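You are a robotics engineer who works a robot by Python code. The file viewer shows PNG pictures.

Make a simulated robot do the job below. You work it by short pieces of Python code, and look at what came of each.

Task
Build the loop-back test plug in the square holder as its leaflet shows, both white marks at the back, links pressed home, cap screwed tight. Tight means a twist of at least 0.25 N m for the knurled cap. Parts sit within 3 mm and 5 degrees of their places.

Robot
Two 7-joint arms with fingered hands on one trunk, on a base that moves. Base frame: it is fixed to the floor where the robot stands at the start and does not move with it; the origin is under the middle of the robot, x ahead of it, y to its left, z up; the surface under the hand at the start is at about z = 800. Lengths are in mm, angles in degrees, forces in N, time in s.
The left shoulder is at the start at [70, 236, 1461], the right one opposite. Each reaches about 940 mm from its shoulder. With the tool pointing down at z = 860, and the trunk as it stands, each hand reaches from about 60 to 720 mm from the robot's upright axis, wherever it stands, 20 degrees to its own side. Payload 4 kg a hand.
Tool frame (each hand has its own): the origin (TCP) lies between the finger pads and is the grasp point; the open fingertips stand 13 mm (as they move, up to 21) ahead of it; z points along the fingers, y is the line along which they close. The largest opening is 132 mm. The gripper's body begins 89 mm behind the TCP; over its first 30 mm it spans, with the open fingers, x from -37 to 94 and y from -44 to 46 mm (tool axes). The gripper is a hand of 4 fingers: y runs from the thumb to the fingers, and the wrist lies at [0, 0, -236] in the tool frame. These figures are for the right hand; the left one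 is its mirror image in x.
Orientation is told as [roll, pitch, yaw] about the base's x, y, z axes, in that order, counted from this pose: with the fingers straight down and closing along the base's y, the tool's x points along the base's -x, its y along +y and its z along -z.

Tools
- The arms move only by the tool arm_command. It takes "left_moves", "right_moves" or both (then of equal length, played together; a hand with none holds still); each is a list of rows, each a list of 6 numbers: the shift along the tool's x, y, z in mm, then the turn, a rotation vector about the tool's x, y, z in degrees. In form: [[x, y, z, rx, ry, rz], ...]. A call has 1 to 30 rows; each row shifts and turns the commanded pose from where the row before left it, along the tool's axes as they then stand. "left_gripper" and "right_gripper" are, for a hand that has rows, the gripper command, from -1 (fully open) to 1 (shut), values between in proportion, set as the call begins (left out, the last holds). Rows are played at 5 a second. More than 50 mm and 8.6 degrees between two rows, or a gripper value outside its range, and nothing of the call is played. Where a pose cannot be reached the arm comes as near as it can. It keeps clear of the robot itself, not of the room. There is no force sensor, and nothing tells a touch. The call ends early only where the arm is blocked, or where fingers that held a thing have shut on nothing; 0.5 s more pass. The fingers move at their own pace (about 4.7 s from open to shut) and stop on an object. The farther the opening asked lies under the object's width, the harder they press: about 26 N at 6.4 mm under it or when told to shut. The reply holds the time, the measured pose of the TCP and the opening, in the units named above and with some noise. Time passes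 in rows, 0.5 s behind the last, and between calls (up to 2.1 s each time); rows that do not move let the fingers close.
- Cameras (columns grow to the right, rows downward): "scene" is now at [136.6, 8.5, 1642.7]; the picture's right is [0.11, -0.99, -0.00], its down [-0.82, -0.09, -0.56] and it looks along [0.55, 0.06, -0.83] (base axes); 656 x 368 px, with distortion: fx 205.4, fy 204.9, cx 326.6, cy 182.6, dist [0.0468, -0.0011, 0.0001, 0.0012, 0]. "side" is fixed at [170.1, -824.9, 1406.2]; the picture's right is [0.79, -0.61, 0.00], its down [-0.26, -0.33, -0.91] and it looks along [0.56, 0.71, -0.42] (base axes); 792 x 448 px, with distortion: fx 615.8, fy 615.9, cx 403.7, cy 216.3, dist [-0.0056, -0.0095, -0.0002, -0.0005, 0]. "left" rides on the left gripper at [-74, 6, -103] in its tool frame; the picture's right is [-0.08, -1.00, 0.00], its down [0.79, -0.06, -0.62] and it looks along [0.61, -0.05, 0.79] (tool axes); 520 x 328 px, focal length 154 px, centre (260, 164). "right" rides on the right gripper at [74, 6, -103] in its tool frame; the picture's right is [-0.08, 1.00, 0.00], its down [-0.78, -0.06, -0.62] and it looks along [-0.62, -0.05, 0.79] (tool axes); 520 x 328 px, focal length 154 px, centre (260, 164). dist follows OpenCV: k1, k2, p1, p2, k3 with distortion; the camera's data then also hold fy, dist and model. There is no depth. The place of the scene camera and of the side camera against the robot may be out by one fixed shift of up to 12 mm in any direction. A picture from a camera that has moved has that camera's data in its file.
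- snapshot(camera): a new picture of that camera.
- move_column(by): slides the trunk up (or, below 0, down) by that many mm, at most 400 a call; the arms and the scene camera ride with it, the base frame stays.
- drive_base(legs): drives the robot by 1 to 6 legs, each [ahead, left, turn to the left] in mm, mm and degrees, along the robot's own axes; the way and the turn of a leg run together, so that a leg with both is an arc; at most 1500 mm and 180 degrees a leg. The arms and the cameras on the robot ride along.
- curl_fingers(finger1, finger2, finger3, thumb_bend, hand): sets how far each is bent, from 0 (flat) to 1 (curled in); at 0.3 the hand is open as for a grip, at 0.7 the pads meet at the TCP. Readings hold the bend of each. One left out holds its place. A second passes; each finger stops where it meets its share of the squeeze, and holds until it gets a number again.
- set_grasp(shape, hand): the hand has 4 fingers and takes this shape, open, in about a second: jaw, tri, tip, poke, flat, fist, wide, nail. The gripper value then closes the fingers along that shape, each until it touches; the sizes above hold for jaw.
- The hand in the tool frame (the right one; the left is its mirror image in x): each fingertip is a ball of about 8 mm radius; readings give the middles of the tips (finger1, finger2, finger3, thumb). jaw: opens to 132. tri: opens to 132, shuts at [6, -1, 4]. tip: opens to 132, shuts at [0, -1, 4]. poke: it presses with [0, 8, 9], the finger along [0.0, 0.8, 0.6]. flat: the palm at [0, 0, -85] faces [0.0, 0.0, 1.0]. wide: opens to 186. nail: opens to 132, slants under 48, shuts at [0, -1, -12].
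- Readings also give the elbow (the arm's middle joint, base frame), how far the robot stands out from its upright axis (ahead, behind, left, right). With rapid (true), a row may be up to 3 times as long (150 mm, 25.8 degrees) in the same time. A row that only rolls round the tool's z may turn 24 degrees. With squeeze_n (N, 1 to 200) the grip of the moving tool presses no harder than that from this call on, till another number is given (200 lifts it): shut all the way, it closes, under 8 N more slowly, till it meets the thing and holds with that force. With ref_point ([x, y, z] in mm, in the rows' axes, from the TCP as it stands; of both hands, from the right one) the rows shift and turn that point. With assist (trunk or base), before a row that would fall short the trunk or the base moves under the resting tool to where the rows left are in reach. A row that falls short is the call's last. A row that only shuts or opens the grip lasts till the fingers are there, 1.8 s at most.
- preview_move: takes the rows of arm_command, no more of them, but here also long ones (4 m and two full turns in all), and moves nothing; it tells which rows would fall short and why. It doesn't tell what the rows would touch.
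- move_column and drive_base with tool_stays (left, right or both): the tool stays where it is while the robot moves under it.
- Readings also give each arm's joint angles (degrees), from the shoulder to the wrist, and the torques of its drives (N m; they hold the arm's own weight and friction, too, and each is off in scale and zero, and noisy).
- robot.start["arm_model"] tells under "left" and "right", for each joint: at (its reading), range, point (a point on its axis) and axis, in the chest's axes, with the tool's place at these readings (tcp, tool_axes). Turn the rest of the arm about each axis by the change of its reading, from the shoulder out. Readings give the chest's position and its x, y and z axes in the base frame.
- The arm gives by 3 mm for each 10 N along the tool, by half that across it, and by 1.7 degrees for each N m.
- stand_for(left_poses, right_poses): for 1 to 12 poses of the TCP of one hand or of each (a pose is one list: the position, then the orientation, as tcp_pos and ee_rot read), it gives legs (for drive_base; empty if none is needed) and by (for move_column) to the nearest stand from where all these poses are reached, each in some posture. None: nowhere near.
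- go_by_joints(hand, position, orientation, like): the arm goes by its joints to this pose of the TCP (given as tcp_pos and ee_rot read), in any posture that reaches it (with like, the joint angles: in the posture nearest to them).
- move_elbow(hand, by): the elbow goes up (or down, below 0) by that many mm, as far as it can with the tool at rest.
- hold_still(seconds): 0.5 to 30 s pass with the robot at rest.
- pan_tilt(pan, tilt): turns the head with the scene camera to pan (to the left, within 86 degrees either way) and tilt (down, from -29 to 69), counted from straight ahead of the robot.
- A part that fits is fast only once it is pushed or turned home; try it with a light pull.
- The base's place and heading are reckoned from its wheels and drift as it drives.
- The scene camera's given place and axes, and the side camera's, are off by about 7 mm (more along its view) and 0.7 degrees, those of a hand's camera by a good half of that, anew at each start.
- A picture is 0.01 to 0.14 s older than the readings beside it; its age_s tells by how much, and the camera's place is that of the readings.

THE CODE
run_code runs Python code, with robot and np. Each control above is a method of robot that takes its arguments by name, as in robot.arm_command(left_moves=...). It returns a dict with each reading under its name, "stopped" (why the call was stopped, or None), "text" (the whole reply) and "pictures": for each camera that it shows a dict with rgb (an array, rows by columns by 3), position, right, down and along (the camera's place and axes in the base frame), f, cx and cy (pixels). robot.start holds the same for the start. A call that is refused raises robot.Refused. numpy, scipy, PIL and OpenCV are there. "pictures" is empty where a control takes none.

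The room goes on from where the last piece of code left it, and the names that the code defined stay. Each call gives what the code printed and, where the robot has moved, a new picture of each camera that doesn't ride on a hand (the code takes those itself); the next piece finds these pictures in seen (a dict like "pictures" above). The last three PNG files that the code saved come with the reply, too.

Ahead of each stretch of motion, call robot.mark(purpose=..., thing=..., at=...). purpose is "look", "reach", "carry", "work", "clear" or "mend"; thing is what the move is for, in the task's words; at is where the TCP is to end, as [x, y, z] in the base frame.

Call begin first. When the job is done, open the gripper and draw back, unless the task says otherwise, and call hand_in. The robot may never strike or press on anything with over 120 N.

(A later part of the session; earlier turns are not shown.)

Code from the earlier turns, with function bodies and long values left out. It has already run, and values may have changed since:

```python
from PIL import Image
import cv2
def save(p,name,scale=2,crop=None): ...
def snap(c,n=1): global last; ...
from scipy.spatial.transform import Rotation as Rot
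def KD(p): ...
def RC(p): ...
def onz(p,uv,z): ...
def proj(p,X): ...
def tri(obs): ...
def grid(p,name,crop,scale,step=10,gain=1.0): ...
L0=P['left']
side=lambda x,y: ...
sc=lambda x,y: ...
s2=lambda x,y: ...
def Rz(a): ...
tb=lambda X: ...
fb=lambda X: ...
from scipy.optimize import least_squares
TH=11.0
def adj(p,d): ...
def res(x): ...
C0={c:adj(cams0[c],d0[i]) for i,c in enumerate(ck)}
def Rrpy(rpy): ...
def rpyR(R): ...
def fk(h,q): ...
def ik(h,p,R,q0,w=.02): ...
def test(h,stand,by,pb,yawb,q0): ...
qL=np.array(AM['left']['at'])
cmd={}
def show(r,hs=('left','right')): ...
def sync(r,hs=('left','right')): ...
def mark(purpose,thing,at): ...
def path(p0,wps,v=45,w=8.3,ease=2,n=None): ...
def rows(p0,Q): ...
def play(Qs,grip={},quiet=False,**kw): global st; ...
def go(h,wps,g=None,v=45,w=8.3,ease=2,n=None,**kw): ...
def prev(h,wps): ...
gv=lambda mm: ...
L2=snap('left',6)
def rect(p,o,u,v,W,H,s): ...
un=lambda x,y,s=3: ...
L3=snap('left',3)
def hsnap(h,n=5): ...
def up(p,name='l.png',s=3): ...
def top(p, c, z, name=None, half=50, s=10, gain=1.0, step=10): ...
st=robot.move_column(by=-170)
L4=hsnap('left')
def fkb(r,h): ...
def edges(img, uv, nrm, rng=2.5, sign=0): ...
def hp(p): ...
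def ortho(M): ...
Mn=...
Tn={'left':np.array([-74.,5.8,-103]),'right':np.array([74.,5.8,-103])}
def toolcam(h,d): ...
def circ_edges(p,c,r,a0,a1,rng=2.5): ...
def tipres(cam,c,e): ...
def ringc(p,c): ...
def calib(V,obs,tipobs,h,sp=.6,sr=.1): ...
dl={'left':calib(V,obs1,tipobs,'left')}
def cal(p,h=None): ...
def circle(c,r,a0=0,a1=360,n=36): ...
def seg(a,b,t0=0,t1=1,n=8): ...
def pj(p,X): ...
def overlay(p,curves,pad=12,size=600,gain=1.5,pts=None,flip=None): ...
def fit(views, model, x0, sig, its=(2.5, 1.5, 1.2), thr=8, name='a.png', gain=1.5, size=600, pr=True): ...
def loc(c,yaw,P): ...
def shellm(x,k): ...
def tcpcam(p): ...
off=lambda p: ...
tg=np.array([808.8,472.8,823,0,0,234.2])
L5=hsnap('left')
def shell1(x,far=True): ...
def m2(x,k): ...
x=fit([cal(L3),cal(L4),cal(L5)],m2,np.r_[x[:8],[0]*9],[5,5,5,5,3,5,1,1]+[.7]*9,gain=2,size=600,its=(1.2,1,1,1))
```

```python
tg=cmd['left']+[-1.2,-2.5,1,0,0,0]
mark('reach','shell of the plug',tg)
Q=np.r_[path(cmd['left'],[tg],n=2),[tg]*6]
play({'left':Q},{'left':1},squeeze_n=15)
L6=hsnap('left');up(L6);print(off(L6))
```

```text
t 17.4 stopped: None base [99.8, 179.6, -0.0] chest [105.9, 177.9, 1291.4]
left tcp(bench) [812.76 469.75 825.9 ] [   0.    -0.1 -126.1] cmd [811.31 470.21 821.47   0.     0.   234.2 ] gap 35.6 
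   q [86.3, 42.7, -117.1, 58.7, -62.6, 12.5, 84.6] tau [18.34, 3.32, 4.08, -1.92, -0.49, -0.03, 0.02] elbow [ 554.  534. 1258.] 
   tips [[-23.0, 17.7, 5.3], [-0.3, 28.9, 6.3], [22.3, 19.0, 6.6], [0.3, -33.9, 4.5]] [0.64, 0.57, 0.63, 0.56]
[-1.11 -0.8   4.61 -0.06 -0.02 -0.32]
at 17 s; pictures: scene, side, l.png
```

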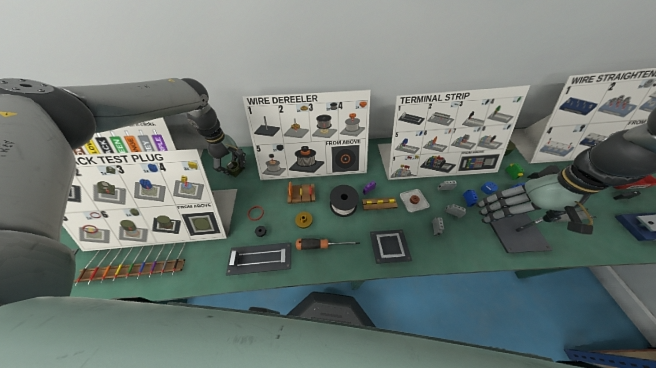

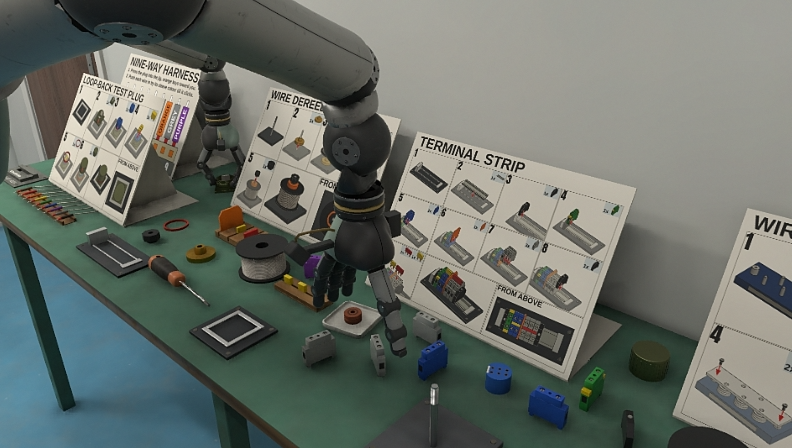

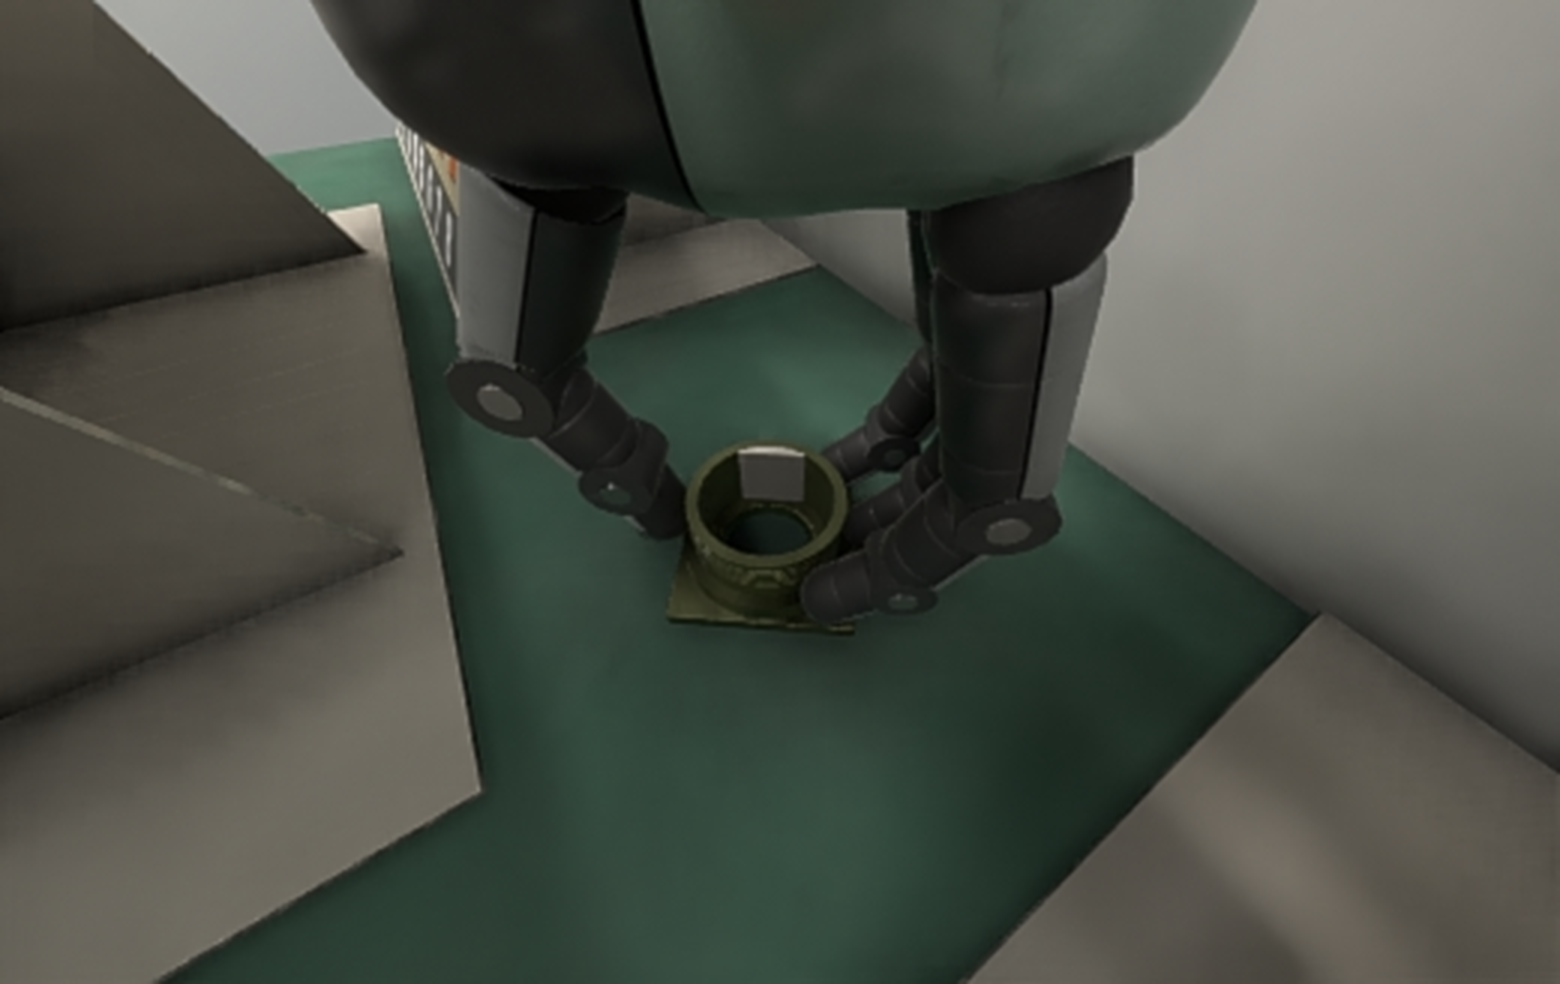

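```python
print('leg',tb(onz(C0['S'],[sc(976,821),sc(992,821)],0)),tb(onz(C0['D'],[(63,411),(76,405)],0)),tb(onz(C0['R'],[sc(1006,145),sc(1006,170)],0)))
def rel(stand,pb,yaw,dz=0):
    b=st['robot x, y, heading'];v=Rz(-stand[2])@(np.array(pb,float)-[stand[0],stand[1],0]);w=Rz(b[2])@v+[b[0],b[1],dz]
    return [float(a) for a in w]+[0,0,float((yaw-stand[2]+b[2]+180)%360-180)]
for sd in [(165,-250,0),(150,-240,5),(150,-240,10),(100,-190,0)]:
  for dz in (0,-120):
    print(sd,dz)
    for n,h,pb,y in [('holder','left',(452,-73,825),180),('links','left',(602,-72,825),180),('ring','left',(605,367,812),180),('holder','right',(452,-73,835),0),('holder hi','right',(452,-73,930),60),('insert','right',(631,-476,825),114),('cap','right',(807,-627,825),0)]:
        r=robot.stand_for(**{h+'_poses':[rel(sd,pb,y,dz)]});print('   ',n,h,r.get('legs'),r.get('by'))
qRn=np.array([75,50,100,100,-70,10,0.])
for sd,by in [((165,-250,0),-50),((165,-250,0),-170),((150,-240,10),-170)]:
    for pb,y in [((631,-476,825),114),((452,-73,835),0),((807,-627,825),0)]: test('right',sd,by,pb,y,qRn)
    for pb,y in [((452,-73,825),180),((602,-72,825),180),((605,367,812),180)]: test('left',sd,by,pb,y,np.r_[qL[:6],40])
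```

```text
leg [[418.15 -18.77   0.  ]
 [415.   -57.71   0.  ]] [[424.99 987.79   0.  ]
 [464.89 984.64   0.  ]] [[412.14 -62.77   0.  ]
 [457.46 -61.94   0.  ]]
(165, -250, 0) 0
    holder left [] 0.0
    links left [] 0.0
    ring left [] -100.0
    holder right [] 0.0
    holder hi right [] 0.0
    insert right [] 0.0
    cap right [[0.0, 0.0, 15.0]] -100.0
(165, -250, 0) -120
    holder left [] 0.0
    links left [] 0.0
    ring left [] -200.0
    holder right [] -100.0
    holder hi right [] 0.0
    insert right [] 0.0
    cap right [[0.0, 0.0, 15.0]] -200.0
(150, -240, 5) 0
    holder left [] 0.0
    links left [] 0.0
    ring left [] -100.0
    holder right [] 0.0
    holder hi right [] 0.0
    insert right [] 0.0
    cap right [[0.0, 0.0, 15.0]] -100.0
(150, -240, 5) -120
    holder left [] 0.0
    links left [] 0.0
    ring left [] -200.0
    holder right [] 0.0
    holder hi right [] 0.0
    insert right [] 0.0
    cap right [[0.0, 0.0, 15.0]] -200.0
(150, -240, 10) 0
    holder left [] 0.0
    links left [] 0.0
    ring left [] -200.0
    holder right [] 0.0
    holder hi right [] 0.0
    insert right [] 0.0
    cap right [[0.0, -75.0, 0.0]] -100.0
(150, -240, 10) -120
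    holder left [] 0.0
    links left [] 0.0
    ring left [] -300.0
    holder right [] 0.0
    holder hi right [] 0.0
    insert right [] 0.0
    cap right [[0.0, -75.0, 0.0]] -200.0
(100, -190, 0) 0
    holder left [] 0.0
    links left [] 0.0
    ring left [] -100.0
    holder right [] 0.0
    holder hi right [] 0.0
    insert right [] 0.0
    cap right [[0.0, -75.0, 0.0], [0.0, 0.0, 30.0]] -200.0
(100, -190, 0) -120
    holder left [] 0.0
    links left [] 0.0
    ring left [] -200.0
    holder right [] 0.0
    holder hi right [] 0.0
    insert right [] -100.0
    cap right [[0.0, -75.0, 0.0], [0.0, 0.0, 30.0]] -300.0
right (165, -250, 0) -50 (631, -476, 825) 114 q [ 87. -21. 145.  88.  39.  -1.  -2.] err 23.8 elbow [ 560. -377. 1368.] j5 [ 644. -511. 1135.]
right (165, -250, 0) -50 (452, -73, 835) 0 q [ 47. -21. 145.   4.  66.  37. 170.] err 182.4 elbow [ 458. -377. 1169.] j5 [ 657. -270. 1000.]
right (165, -250, 0) -50 (807, -627, 825) 0 q [ 70.  10. 145.  22.  45.  34. 124.] err 0.2 elbow [ 542. -562. 1273.] j5 [ 766. -651. 1126.]
left (165, -250, 0) -50 (452, -73, 825) 180 q [  57.   42. -109.  116.  -60.  -39.   67.] err 0.0 elbow [ 459.  195. 1250.] j5 [ 493.  -54. 1122.]
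left (165, -250, 0) -50 (602, -72, 825) 180 q [  63.   35. -104.   93.  -62.  -23.   55.] err 0.0 elbow [ 498.  160. 1269.] j5 [ 622.  -55. 1134.]
left (165, -250, 0) -50 (605, 367, 812) 180 q [  58.   61. -101.   51.  -49.   11.   -4.] err 0.0 elbow [ 395.  274. 1300.] j5 [ 601.  352. 1126.]
right (165, -250, 0) -170 (631, -476, 825) 114 q [104. -21. 145. 103.  47.   4. -10.] err 38.4 elbow [ 557. -377. 1349.] j5 [ 641. -539. 1134.]
right (165, -250, 0) -170 (452, -73, 835) 0 q [ 57. -21. 145.   4.  81.  34. 170.] err 229.0 elbow [ 494. -377. 1088.] j5 [ 717. -270.  954.]
right (165, -250, 0) -170 (807, -627, 825) 0 q [ 72.  -0. 145.   4. -82. 113.   7.] err 149.4 elbow [ 553. -501. 1158.] j5 [ 823. -493. 1079.]
left (165, -250, 0) -170 (452, -73, 825) 180 q [  71.   43. -106.  134.  -79.  -30.   90.] err 0.0 elbow [ 487.  201. 1193.] j5 [ 487.  -73. 1129.]
left (165, -250, 0) -170 (602, -72, 825) 180 q [  76.   40. -100.  109.  -75.  -17.   68.] err 0.0 elbow [ 508.  184. 1214.] j5 [ 618.  -64. 1137.]
left (165, -250, 0) -170 (605, 367, 812) 180 q [  73.   74. -100.   70.  -64.    4.   -2.] err 0.0 elbow [ 351.  311. 1248.] j5 [ 601.  361. 1127.]
right (150, -240, 10) -170 (631, -476, 825) 114 q [106. -18. 145. 113.  39.  -2. -10.] err 0.0 elbow [ 564. -313. 1360.] j5 [ 630. -476. 1140.]
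right (150, -240, 10) -170 (452, -73, 835) 0 q [ 59. -21. 145.   4.  77.  42. 170.] err 215.4 elbow [ 503. -307. 1098.] j5 [ 709. -162.  972.]
right (150, -240, 10) -170 (807, -627, 825) 0 q [ 98.  13. 145.  65.  38.  28. 102.] err 0.0 elbow [ 602. -495. 1311.] j5 [ 766. -636. 1131.]
left (150, -240, 10) -170 (452, -73, 825) 180 q [  73.   30. -104.  125.  -80.  -25.   84.] err 0.0 elbow [ 442.  203. 1191.] j5 [ 480.  -70. 1133.]
left (150, -240, 10) -170 (602, -72, 825) 180 q [ 77.  23. -99.  96. -76. -14.  62.] err 0.0 elbow [ 471.  168. 1209.] j5 [ 614.  -64. 1138.]
left (150, -240, 10) -170 (605, 367, 812) 180 q [ 76.  54. -99.  58. -68.   4.  -5.] err 0.0 elbow [ 345.  302. 1229.] j5 [ 601.  361. 1127.]
at 17 s; pictures: scene, side
```

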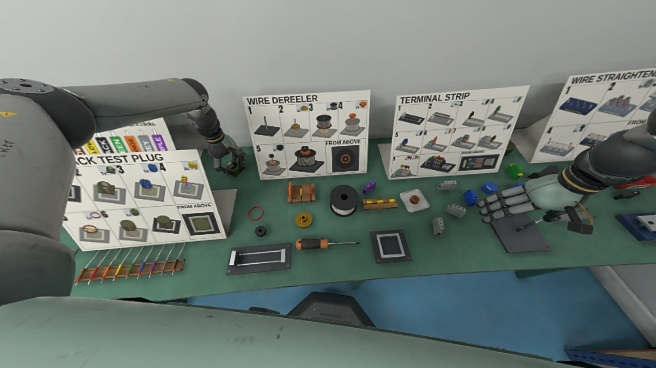

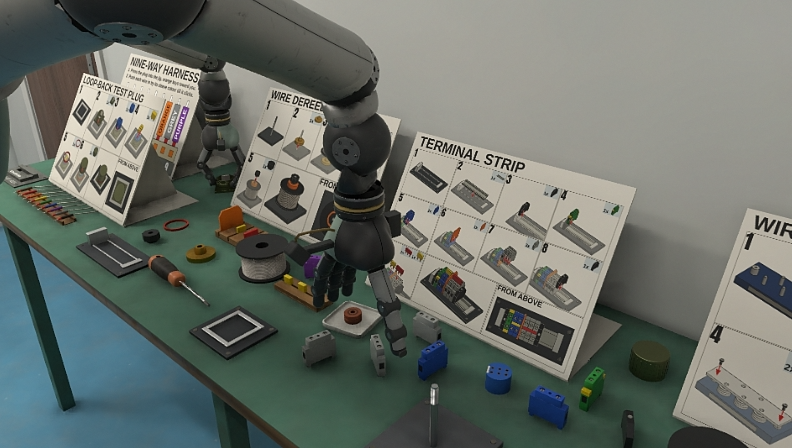

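```python
qRn=np.array([70,50,-100,100,-70,-10,0.])
sd=(160,-250,4)
for pb,y in [((631,-476,825),114),((452,-73,835),0)]: test('right',sd,-50,pb,y,qRn)
for pb,y in [((452,-73,835),0),((807,-627,825),0),((807,-627,900),0)]: test('right',sd,-170,pb,y,qRn)
mark('carry','shell of the plug',cmd['left']+[0,0,120,0,0,0])
st=robot.move_column(by=120);cmd['left'][2]+=120;cmd['right'][2]+=120;show(st,['left'])
L7=hsnap('left');up(L7)
end=tb(rel(sd,(452,-73,950),180)[:3]);print(end)
wp=[(790,440,990,228),(735,360,995,212),(600,300,975,188),(*end,165)]
prev('left',wp)
```

```text
right (160, -250, 4) -50 (631, -476, 825) 114 q [  63.   44. -102.   91.  -59.  -19.  -67.] err 0.0 elbow [ 496. -682. 1284.] j5 [ 645. -494. 1136.]
right (160, -250, 4) -50 (452, -73, 835) 0 q [  59.  -16. -109.   73.  -71.  -25.   94.] err 0.0 elbow [ 508. -335. 1237.] j5 [ 480.  -71. 1143.]
right (160, -250, 4) -170 (452, -73, 835) 0 q [  74.  -16. -103.   89.  -82.  -15.  110.] err 0.0 elbow [ 543. -333. 1194.] j5 [ 467.  -66. 1147.]
right (160, -250, 4) -170 (807, -627, 825) 0 q [  78.   40. -100.   50.  -71.    4.   16.] err 0.0 elbow [ 536. -657. 1228.] j5 [ 801. -622. 1140.]
right (160, -250, 4) -170 (807, -627, 900) 0 q [ 86.  43. -98.  57. -79.   3.  18.] err 0.0 elbow [ 529. -676. 1266.] j5 [ 801. -623. 1215.]
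t 19.3 stopped: None base [99.8, 179.6, -0.0] chest [105.7, 177.8, 1409.9]
left tcp(bench) [811.9  469.51 943.7 ] [  -0.1   -0.1 -125.6] cmd [811.31 470.21 941.47   0.     0.   234.2 ] gap 34.9 
   q [86.8, 42.5, -118.6, 58.9, -61.7, 13.2, 85.7] tau [20.15, 2.56, 4.75, -2.03, -0.14, -0.13, 0.04] elbow [ 557.  533. 1383.] 
   tips [[-23.0, 15.9, 5.0], [-0.3, 27.8, 5.0], [22.3, 19.0, 6.6], [-0.1, -32.2, 3.0]] [0.65, 0.59, 0.63, 0.56]
[460.1  252.65 950.  ]
13 every row is in reach
left fingertips at the last pose, as now bent (base frame): [[379.0, 322.0, 948.0], [401.0, 309.0, 948.0], [424.0, 315.0, 947.0], [405.0, 368.0, 950.0]]
at 19 s; pictures: scene, side, l.png
```

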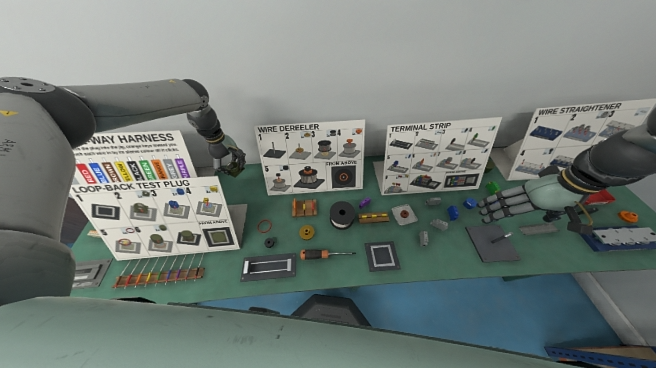

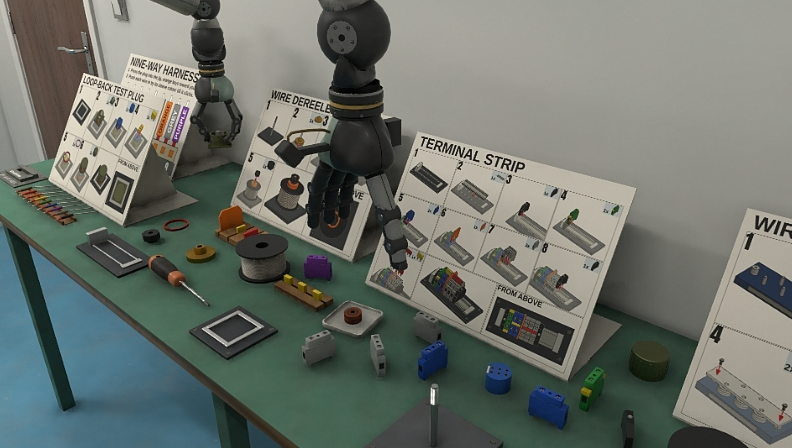

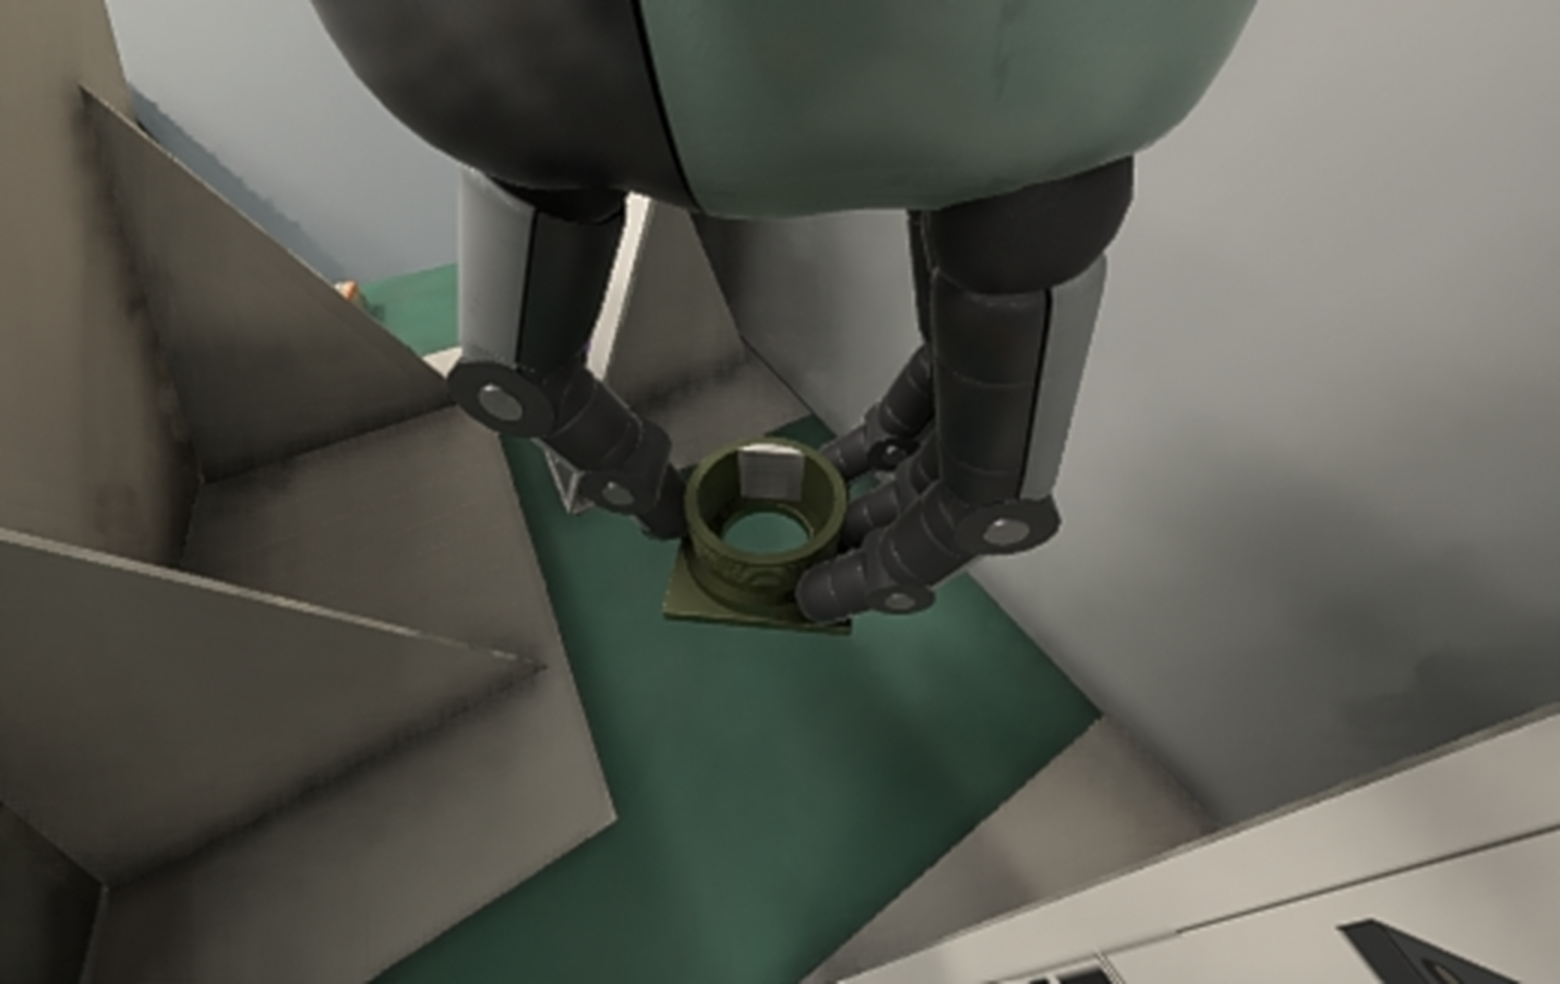

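```python
wp=[(795,435,990,228),(742,350,995,212),(600,290,975,188),(*end,165)]
mark('carry','shell of the plug',(452,-73,950))
go('left',wp,v=45)
L8=hsnap('left')
b=st['robot x, y, heading'];cur=np.r_[tb([b[0],b[1],0])[:2],b[2]-TH]
def leg(a,b):
    d=Rz(-a[2])@np.r_[np.array(b[:2])-a[:2],0];t=b[2]-a[2]
    if abs(t)>1e-3:
        d=Rz(-t/2)@d*(np.radians(t)/2)/np.sin(np.radians(t)/2)
    return [float(d[0]),float(d[1]),float(t)]
m1=np.array([70,-165,cur[2]]);
print(cur,leg(cur,(75,-170,4)),leg(np.array([75,-170,4]),sd))
up(L8)
```

```text
t 22.4 stopped: None base [99.8, 179.6, 0.1] chest [104.1, 176.9, 1411.4]
left tcp(bench) [458.24 252.2  952.8 ] [ -0.2   0.  165.1] cmd [460.1  252.65 950.     0.     0.   165.  ] gap 34.9 
   q [86.7, 34.1, -121.6, 133.6, -66.4, -24.7, 91.1] tau [13.58, 1.7, 4.59, 2.05, 0.06, 0.1, -0.05] elbow [ 574.  484. 1376.] 
   tips [[-23.0, 15.9, 5.0], [-0.3, 27.8, 5.0], [22.3, 19.0, 6.6], [-0.1, -32.2, 3.0]] [0.65, 0.59, 0.63, 0.56]
[132.24 157.26 -10.9 ] [-37.54413198809156, -331.0407438579066, 14.9] [79.21242637255503, -85.7344242890366, 0.0]
at 22 s; pictures: scene, side, l.png
```

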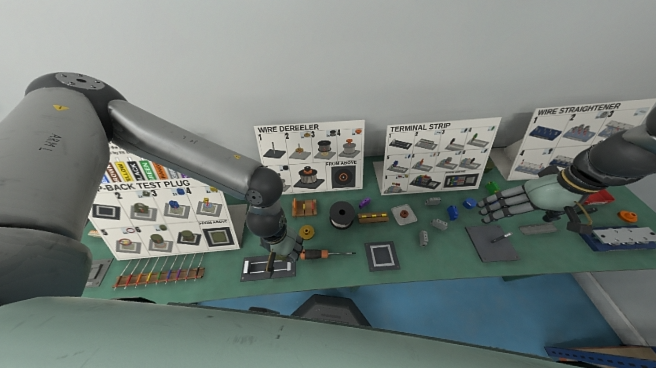

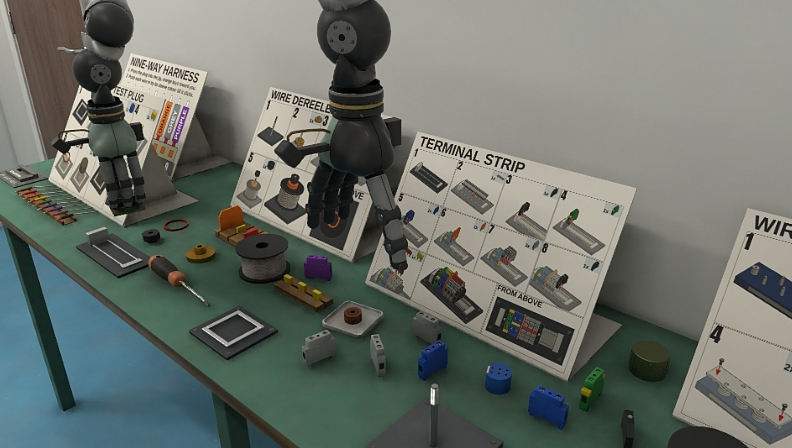

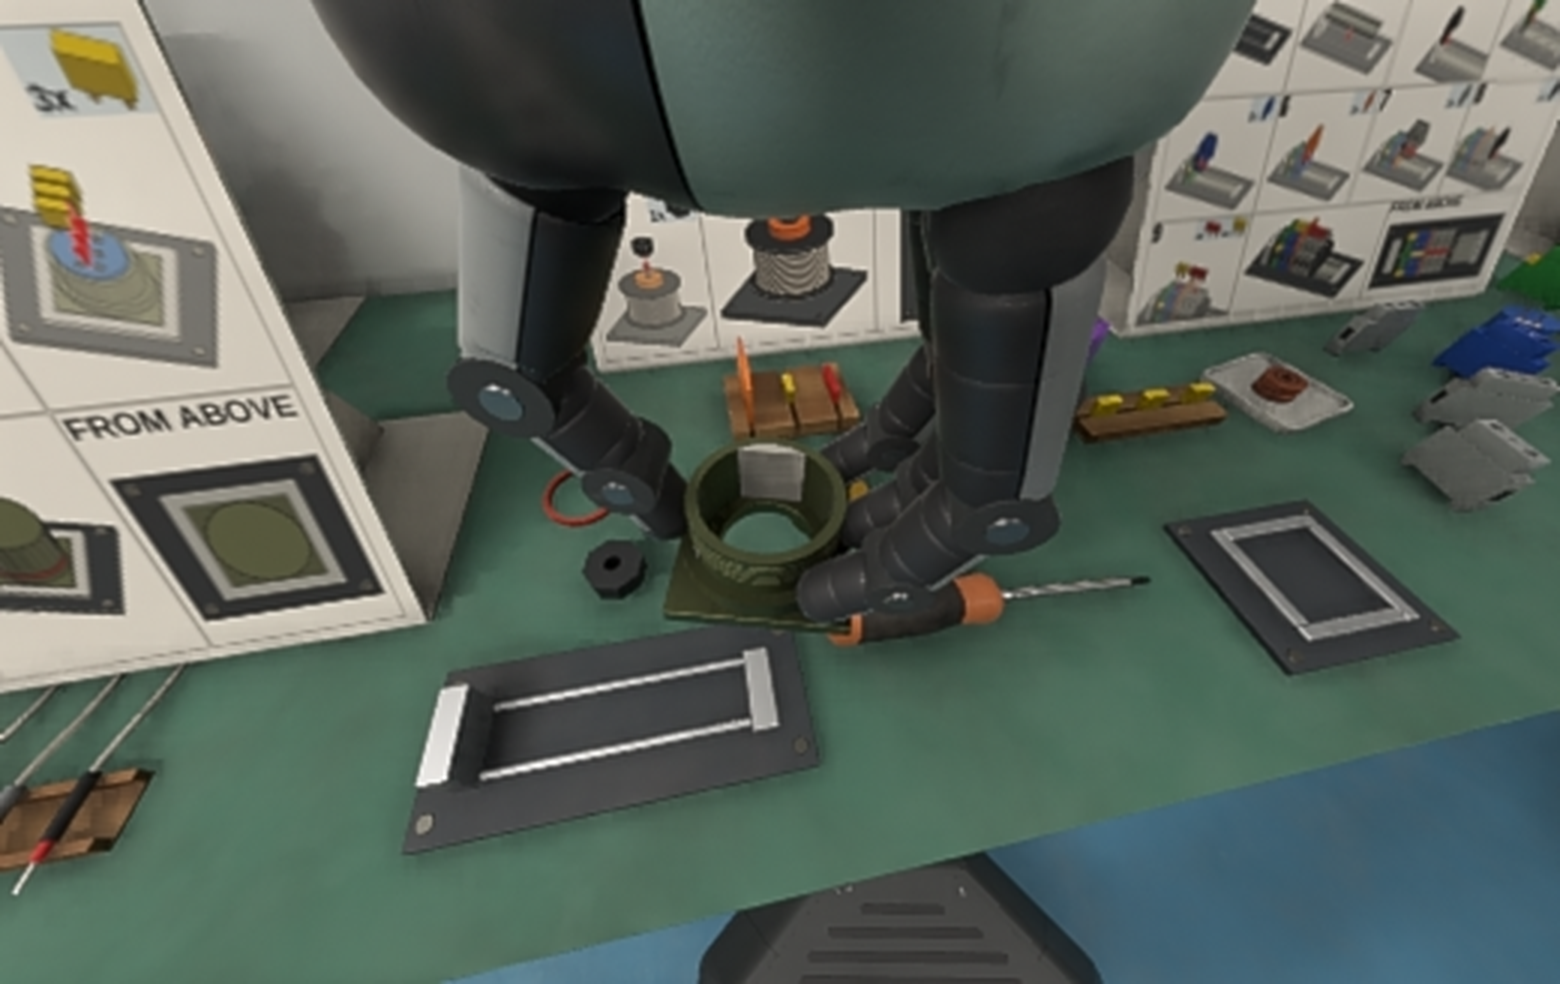

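```python
Image.fromarray(rect(cal(L8),(677,680,1068),(0,-1,0),(-.5,0,-.866),245,320,4)).save('a.png')
st=robot.drive_base(legs=[leg(cur,(75,-170,4)),leg(np.array([75,-170,4]),sd)]);sync(st);show(st)
b=st['robot x, y, heading'];print(np.r_[tb([b[0],b[1],0])[:2],b[2]-TH])
L9=hsnap('left');R9=hsnap('right');S9=snap('scene',4);D9=snap('side',4);print(off(L9),off(R9))
up(L9);up(R9,'r.png')
```

```text
t 26.1 stopped: None base [202.8, -208.6, 15.5] chest [212.0, -210.5, 1410.6]
left tcp(bench) [451.96 -65.75 954.2 ] [  -0.2   -0.1 -179.7] cmd [451.96 -65.75 954.2   -0.2   -0.1  180.3 ] gap 34.9 
   q [86.7, 34.1, -121.6, 133.7, -66.5, -24.7, 91.2] tau [13.73, 1.77, 4.01, 2.71, -0.03, -0.13, -0.05] elbow [ 501.  192. 1379.] 
   tips [[-23.0, 15.9, 5.0], [-0.3, 27.8, 5.0], [22.3, 19.0, 6.6], [-0.1, -32.2, 3.0]] [0.65, 0.59, 0.63, 0.56]
right tcp(bench) [ 627.03 -663.43 1074.4 ] [0.1 0.  4.2] cmd [ 627.03 -663.43 1074.4     0.1     0.      4.2 ] gap 131.8 
   q [-39.4, 113.8, 20.5, 112.2, -63.6, 9.1, 36.5] tau [16.04, 8.68, 9.01, -1.24, -0.15, 0.02, 0.07] elbow [ 392. -780. 1509.] 
   tips [[22.8, 74.7, 4.7], [-1.2, 74.2, 4.5], [-22.7, 73.5, 4.3], [0.8, -74.7, 4.1]] [0.3, 0.3, 0.3, 0.3]
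[ 159.27 -243.46    4.5 ]
[-1.63 -1.56 -0.67 -0.02 -0.05 -0.05] [0.12 1.63 0.25 0.11 0.17 0.1 ]
at 26 s; pictures: scene, side, a.png, l.png, r.png
```

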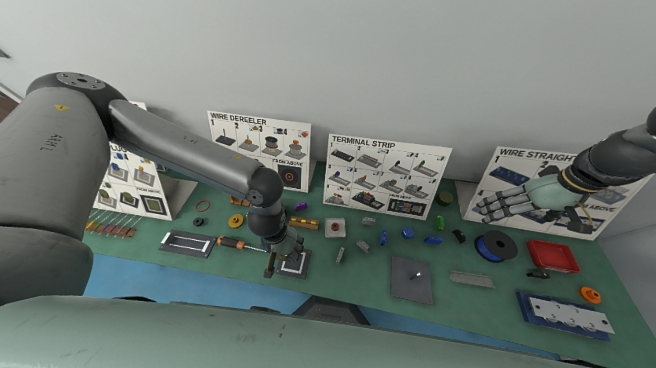

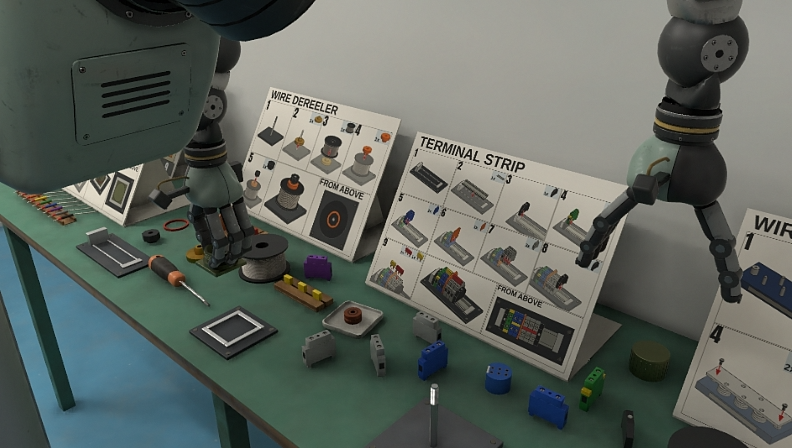

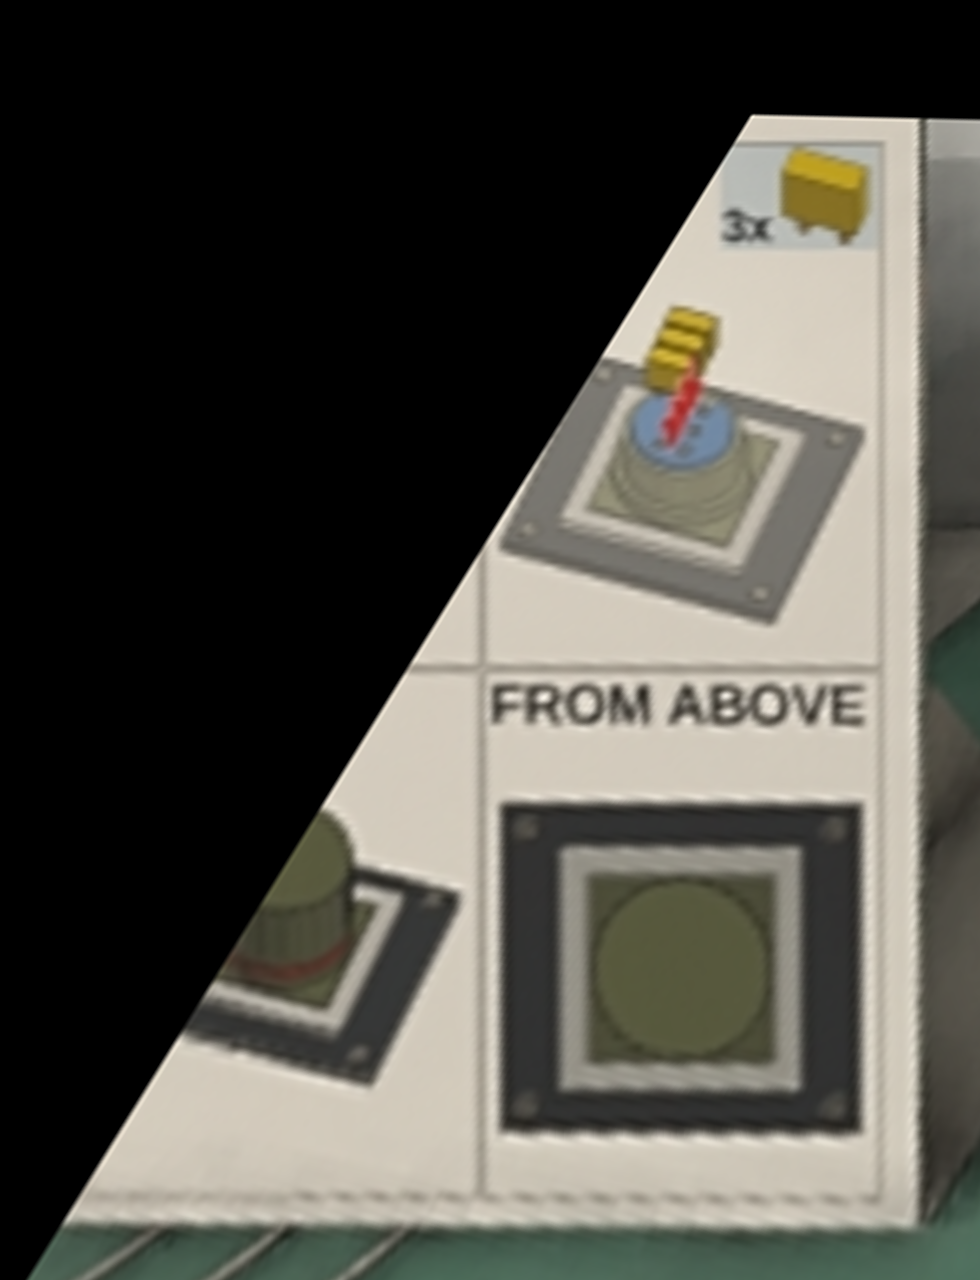

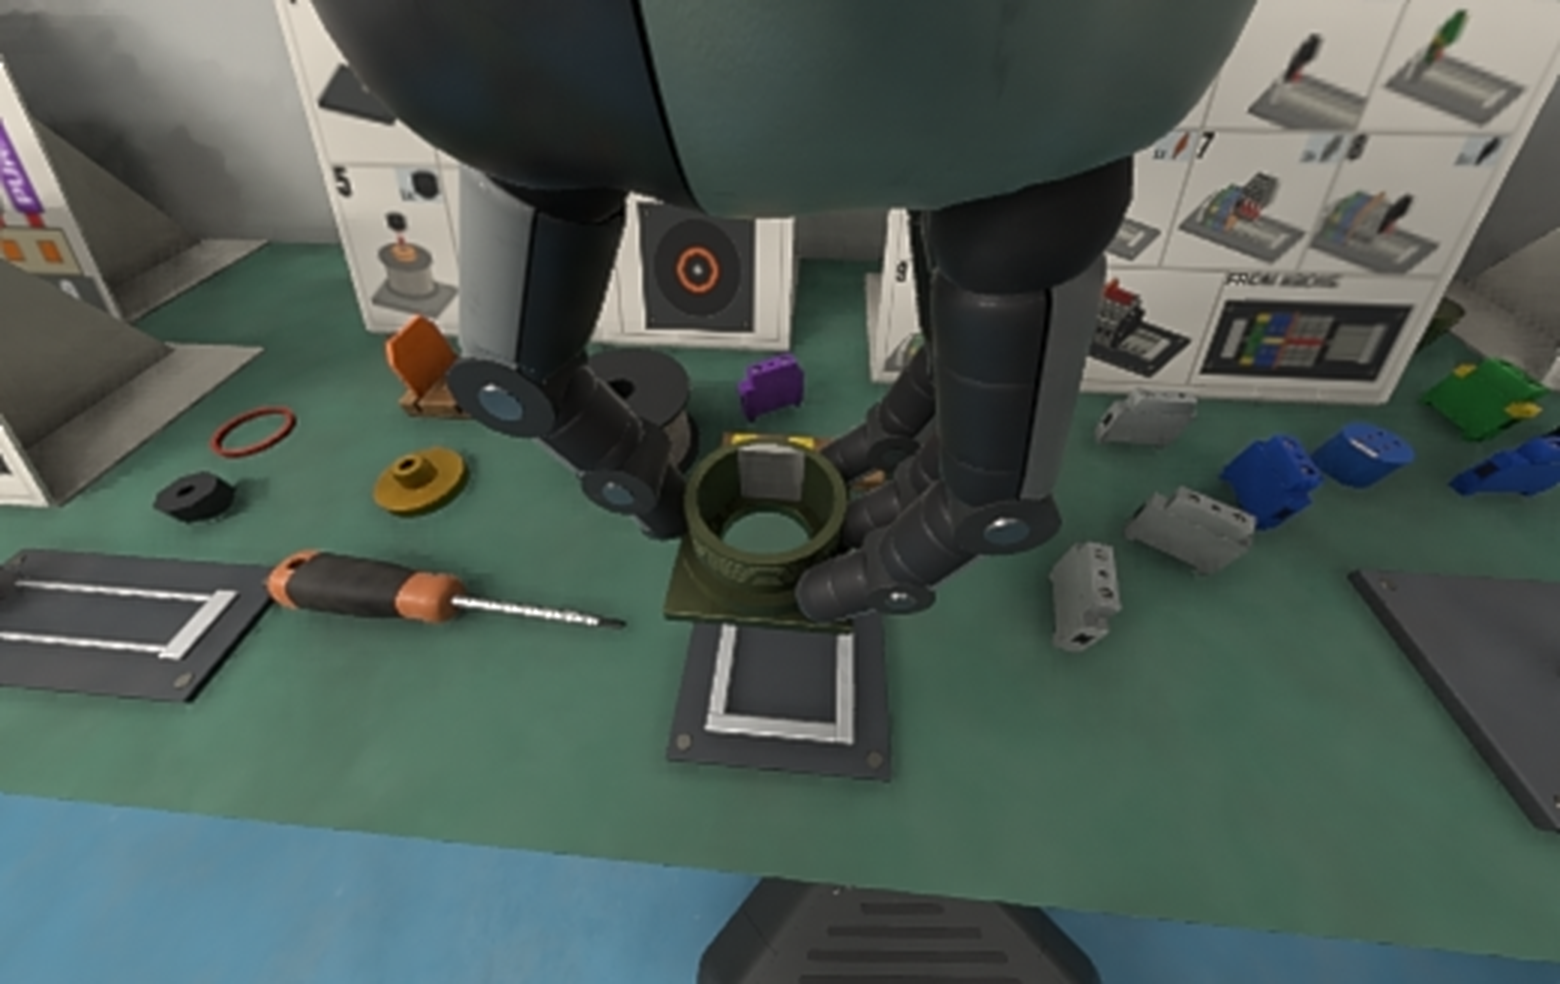

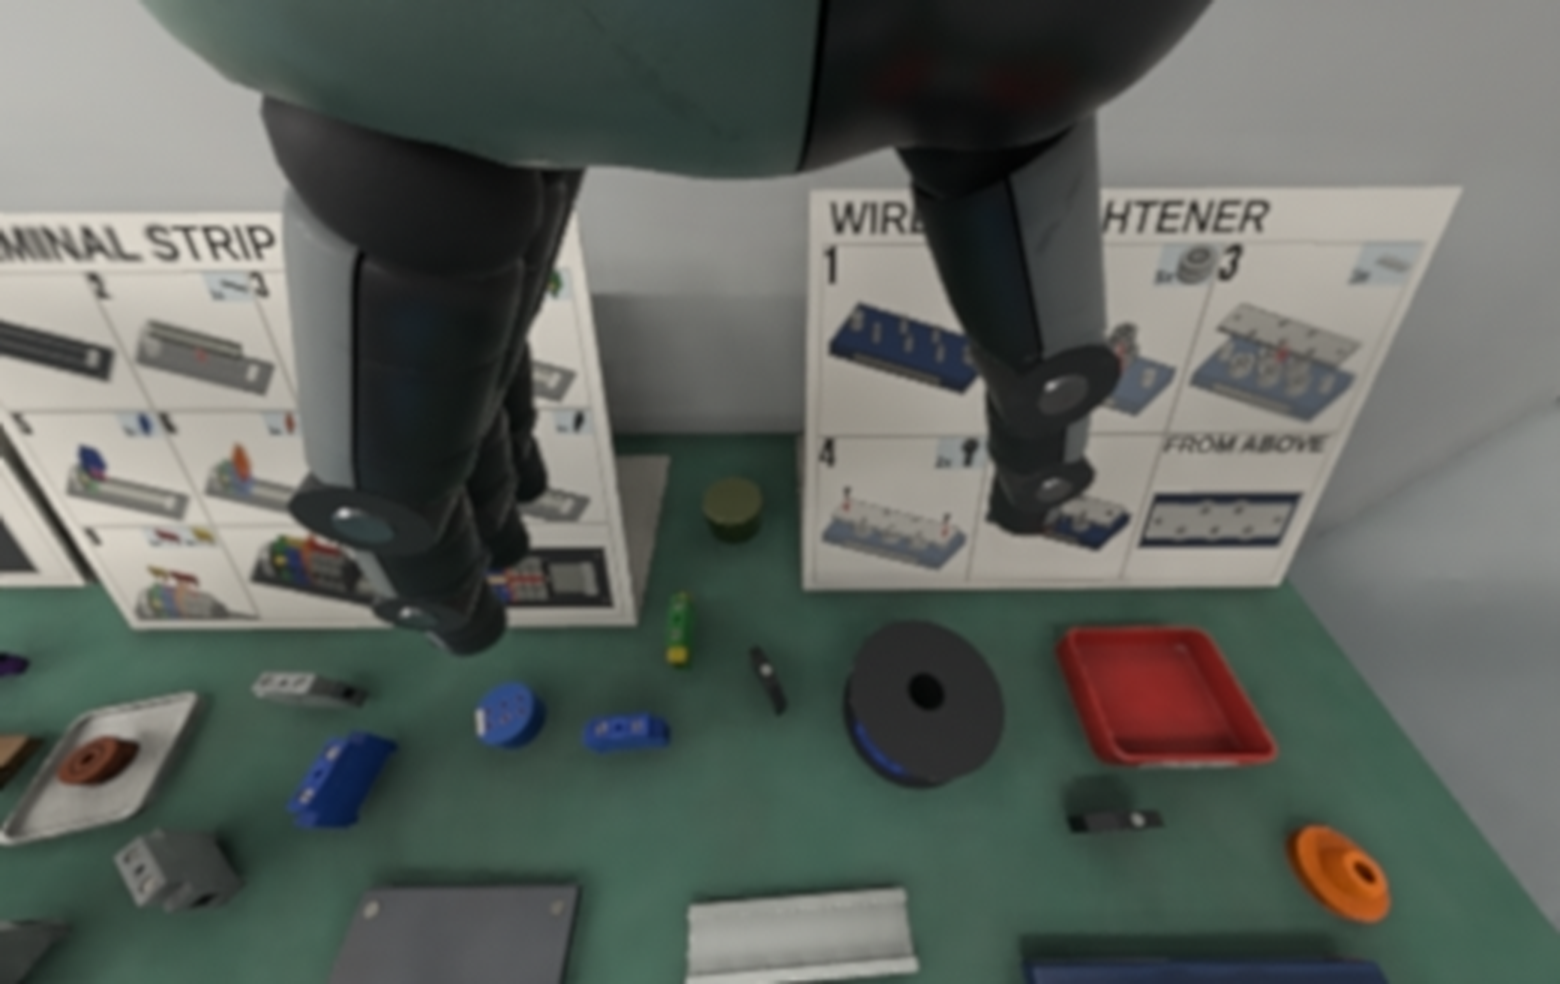

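```python
def pose6(x,P): return np.array(P,float)@Rot.from_euler('xyz',x[3:6],degrees=True).as_matrix().T+x[:3]
def shellh(x,k):
    a,h,ro,ri=28,24.3,22.85,19.5;T=lambda P:pose6(x,P)
    return [T(circle((0,0,0),ro,-40,50,12)),T(circle((0,0,0),ro,110,200,12)),T(circle((0,0,0),ri,35,325,50)),T(seg((-a,-a,-h),(-a,a,-h),.3,.97,16)),T(seg((-a,a,-h),(a,a,-h),.03,.35,12))]
t=tcpcam(L9);print(t)
xh=fit([cal(L9)],shellh,[t[0]+1,t[1]+3,t[2]+5.5,0,0,-1],[5,5,5,5,5,5],gain=2,size=800,its=(2.5,1.5,1,1))
def holderm(x,k,e0=.03,e1=.7):
    cx,cy,z,yaw,ao,ai,h=x[:7];T=lambda P:loc((cx,cy,z),yaw,P);px,py=49.2,54.6
    return [T(seg((-px,-py,0),(-px,py,0),.05,.95,14)),T(seg((-px,-py,0),(px,-py,0),.03,e1,10)),T(seg((-px,py,0),(px,py,0),.03,e1,10)),
     T(seg((-ao,-ao,h),(ao,-ao,h),.05,e1,10)),T(seg((-ao,ao,h),(ao,ao,h),.05,e1,10)),T(seg((-ao,-ao,0),(-ao,ao,0),.05,.95,12)),
     T(seg((-ai,-ai,h),(-ai,ai,h),.1,.9,12)),T(seg((-ai,-ai,0),(ai,-ai,0),.15,e1,10)),T(seg((-ai,ai,0),(ai,ai,0),.15,e1,10))]
c=tb(onz(cal(L9),[un(667,757),un(891,778)],805));print(c)
xo=fit([cal(L9)],holderm,[c[:,0].mean()+49.2,c[:,1].mean(),805,0,36.5,28.7,4],[5,5,3,3,1,1,2],size=800,name='b.png',gain=1.1)
```

```text
[450.33 -67.3  953.53  -0.22  -0.15 180.25]
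fit [451.14 -64.7  959.03   1.15   0.04   0.11] rms px 0.24
[[ 404.06  -15.89  805.  ]
 [ 403.98 -124.61  805.  ]]
fit [451.4  -70.15 808.16   0.01  35.04  28.96  10.85] rms px 0.27
at 26 s; pictures: a.png, b.png
```

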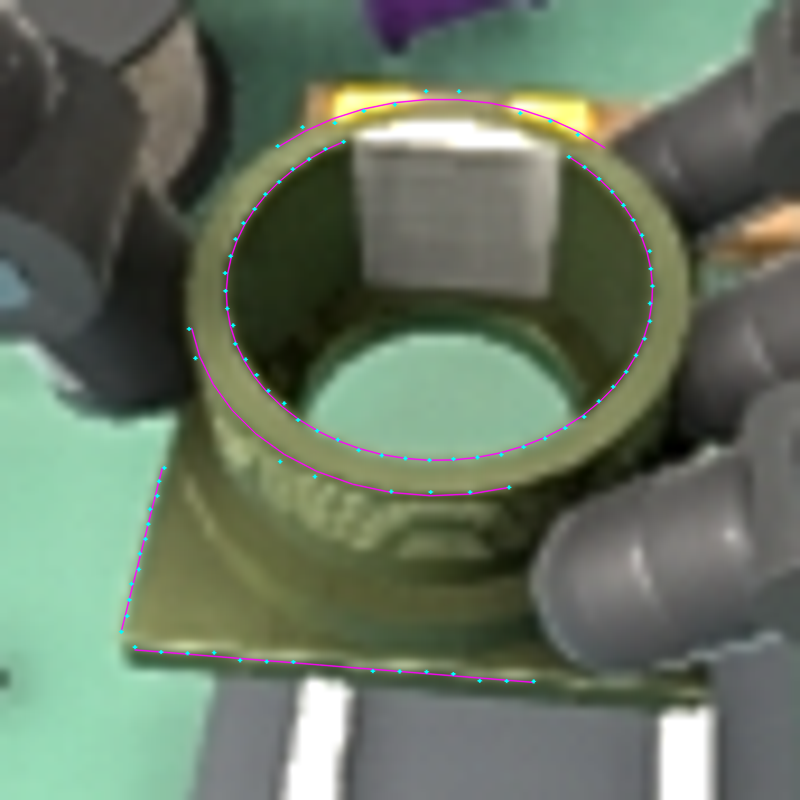

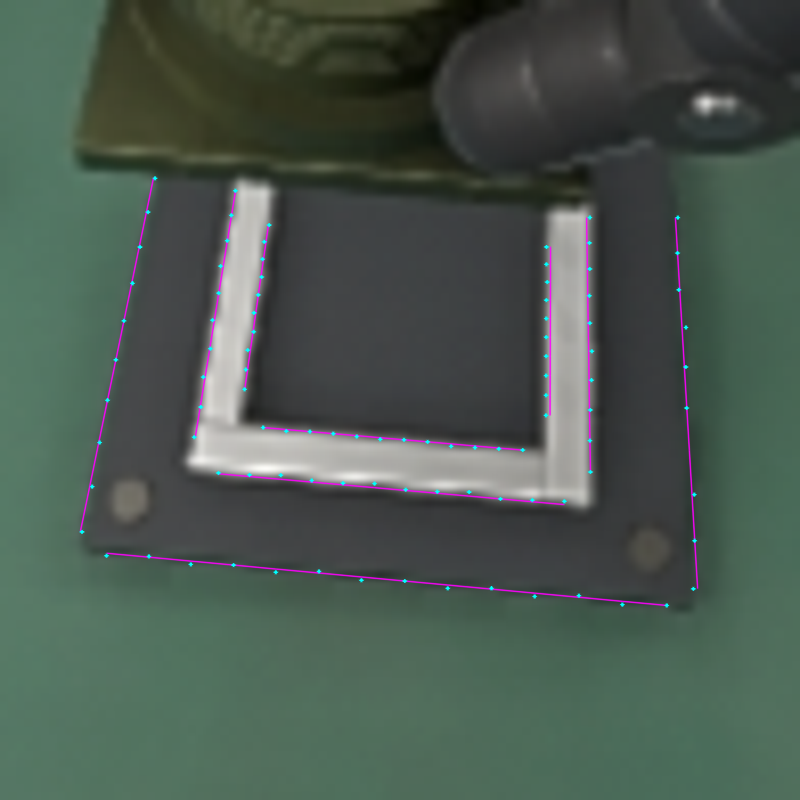

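```python
grid(D9,'a.png',(183,298,285,365),15,10,1.5)
grid(L8['rgb'][::-1,::-1],'b.png',(380,160,495,230),14,10,1.5)
grid(L0,'c.png',(355,22,460,108),12,10,1.5)
```

```text
at 26 s; pictures: a.png, b.png, c.png
```

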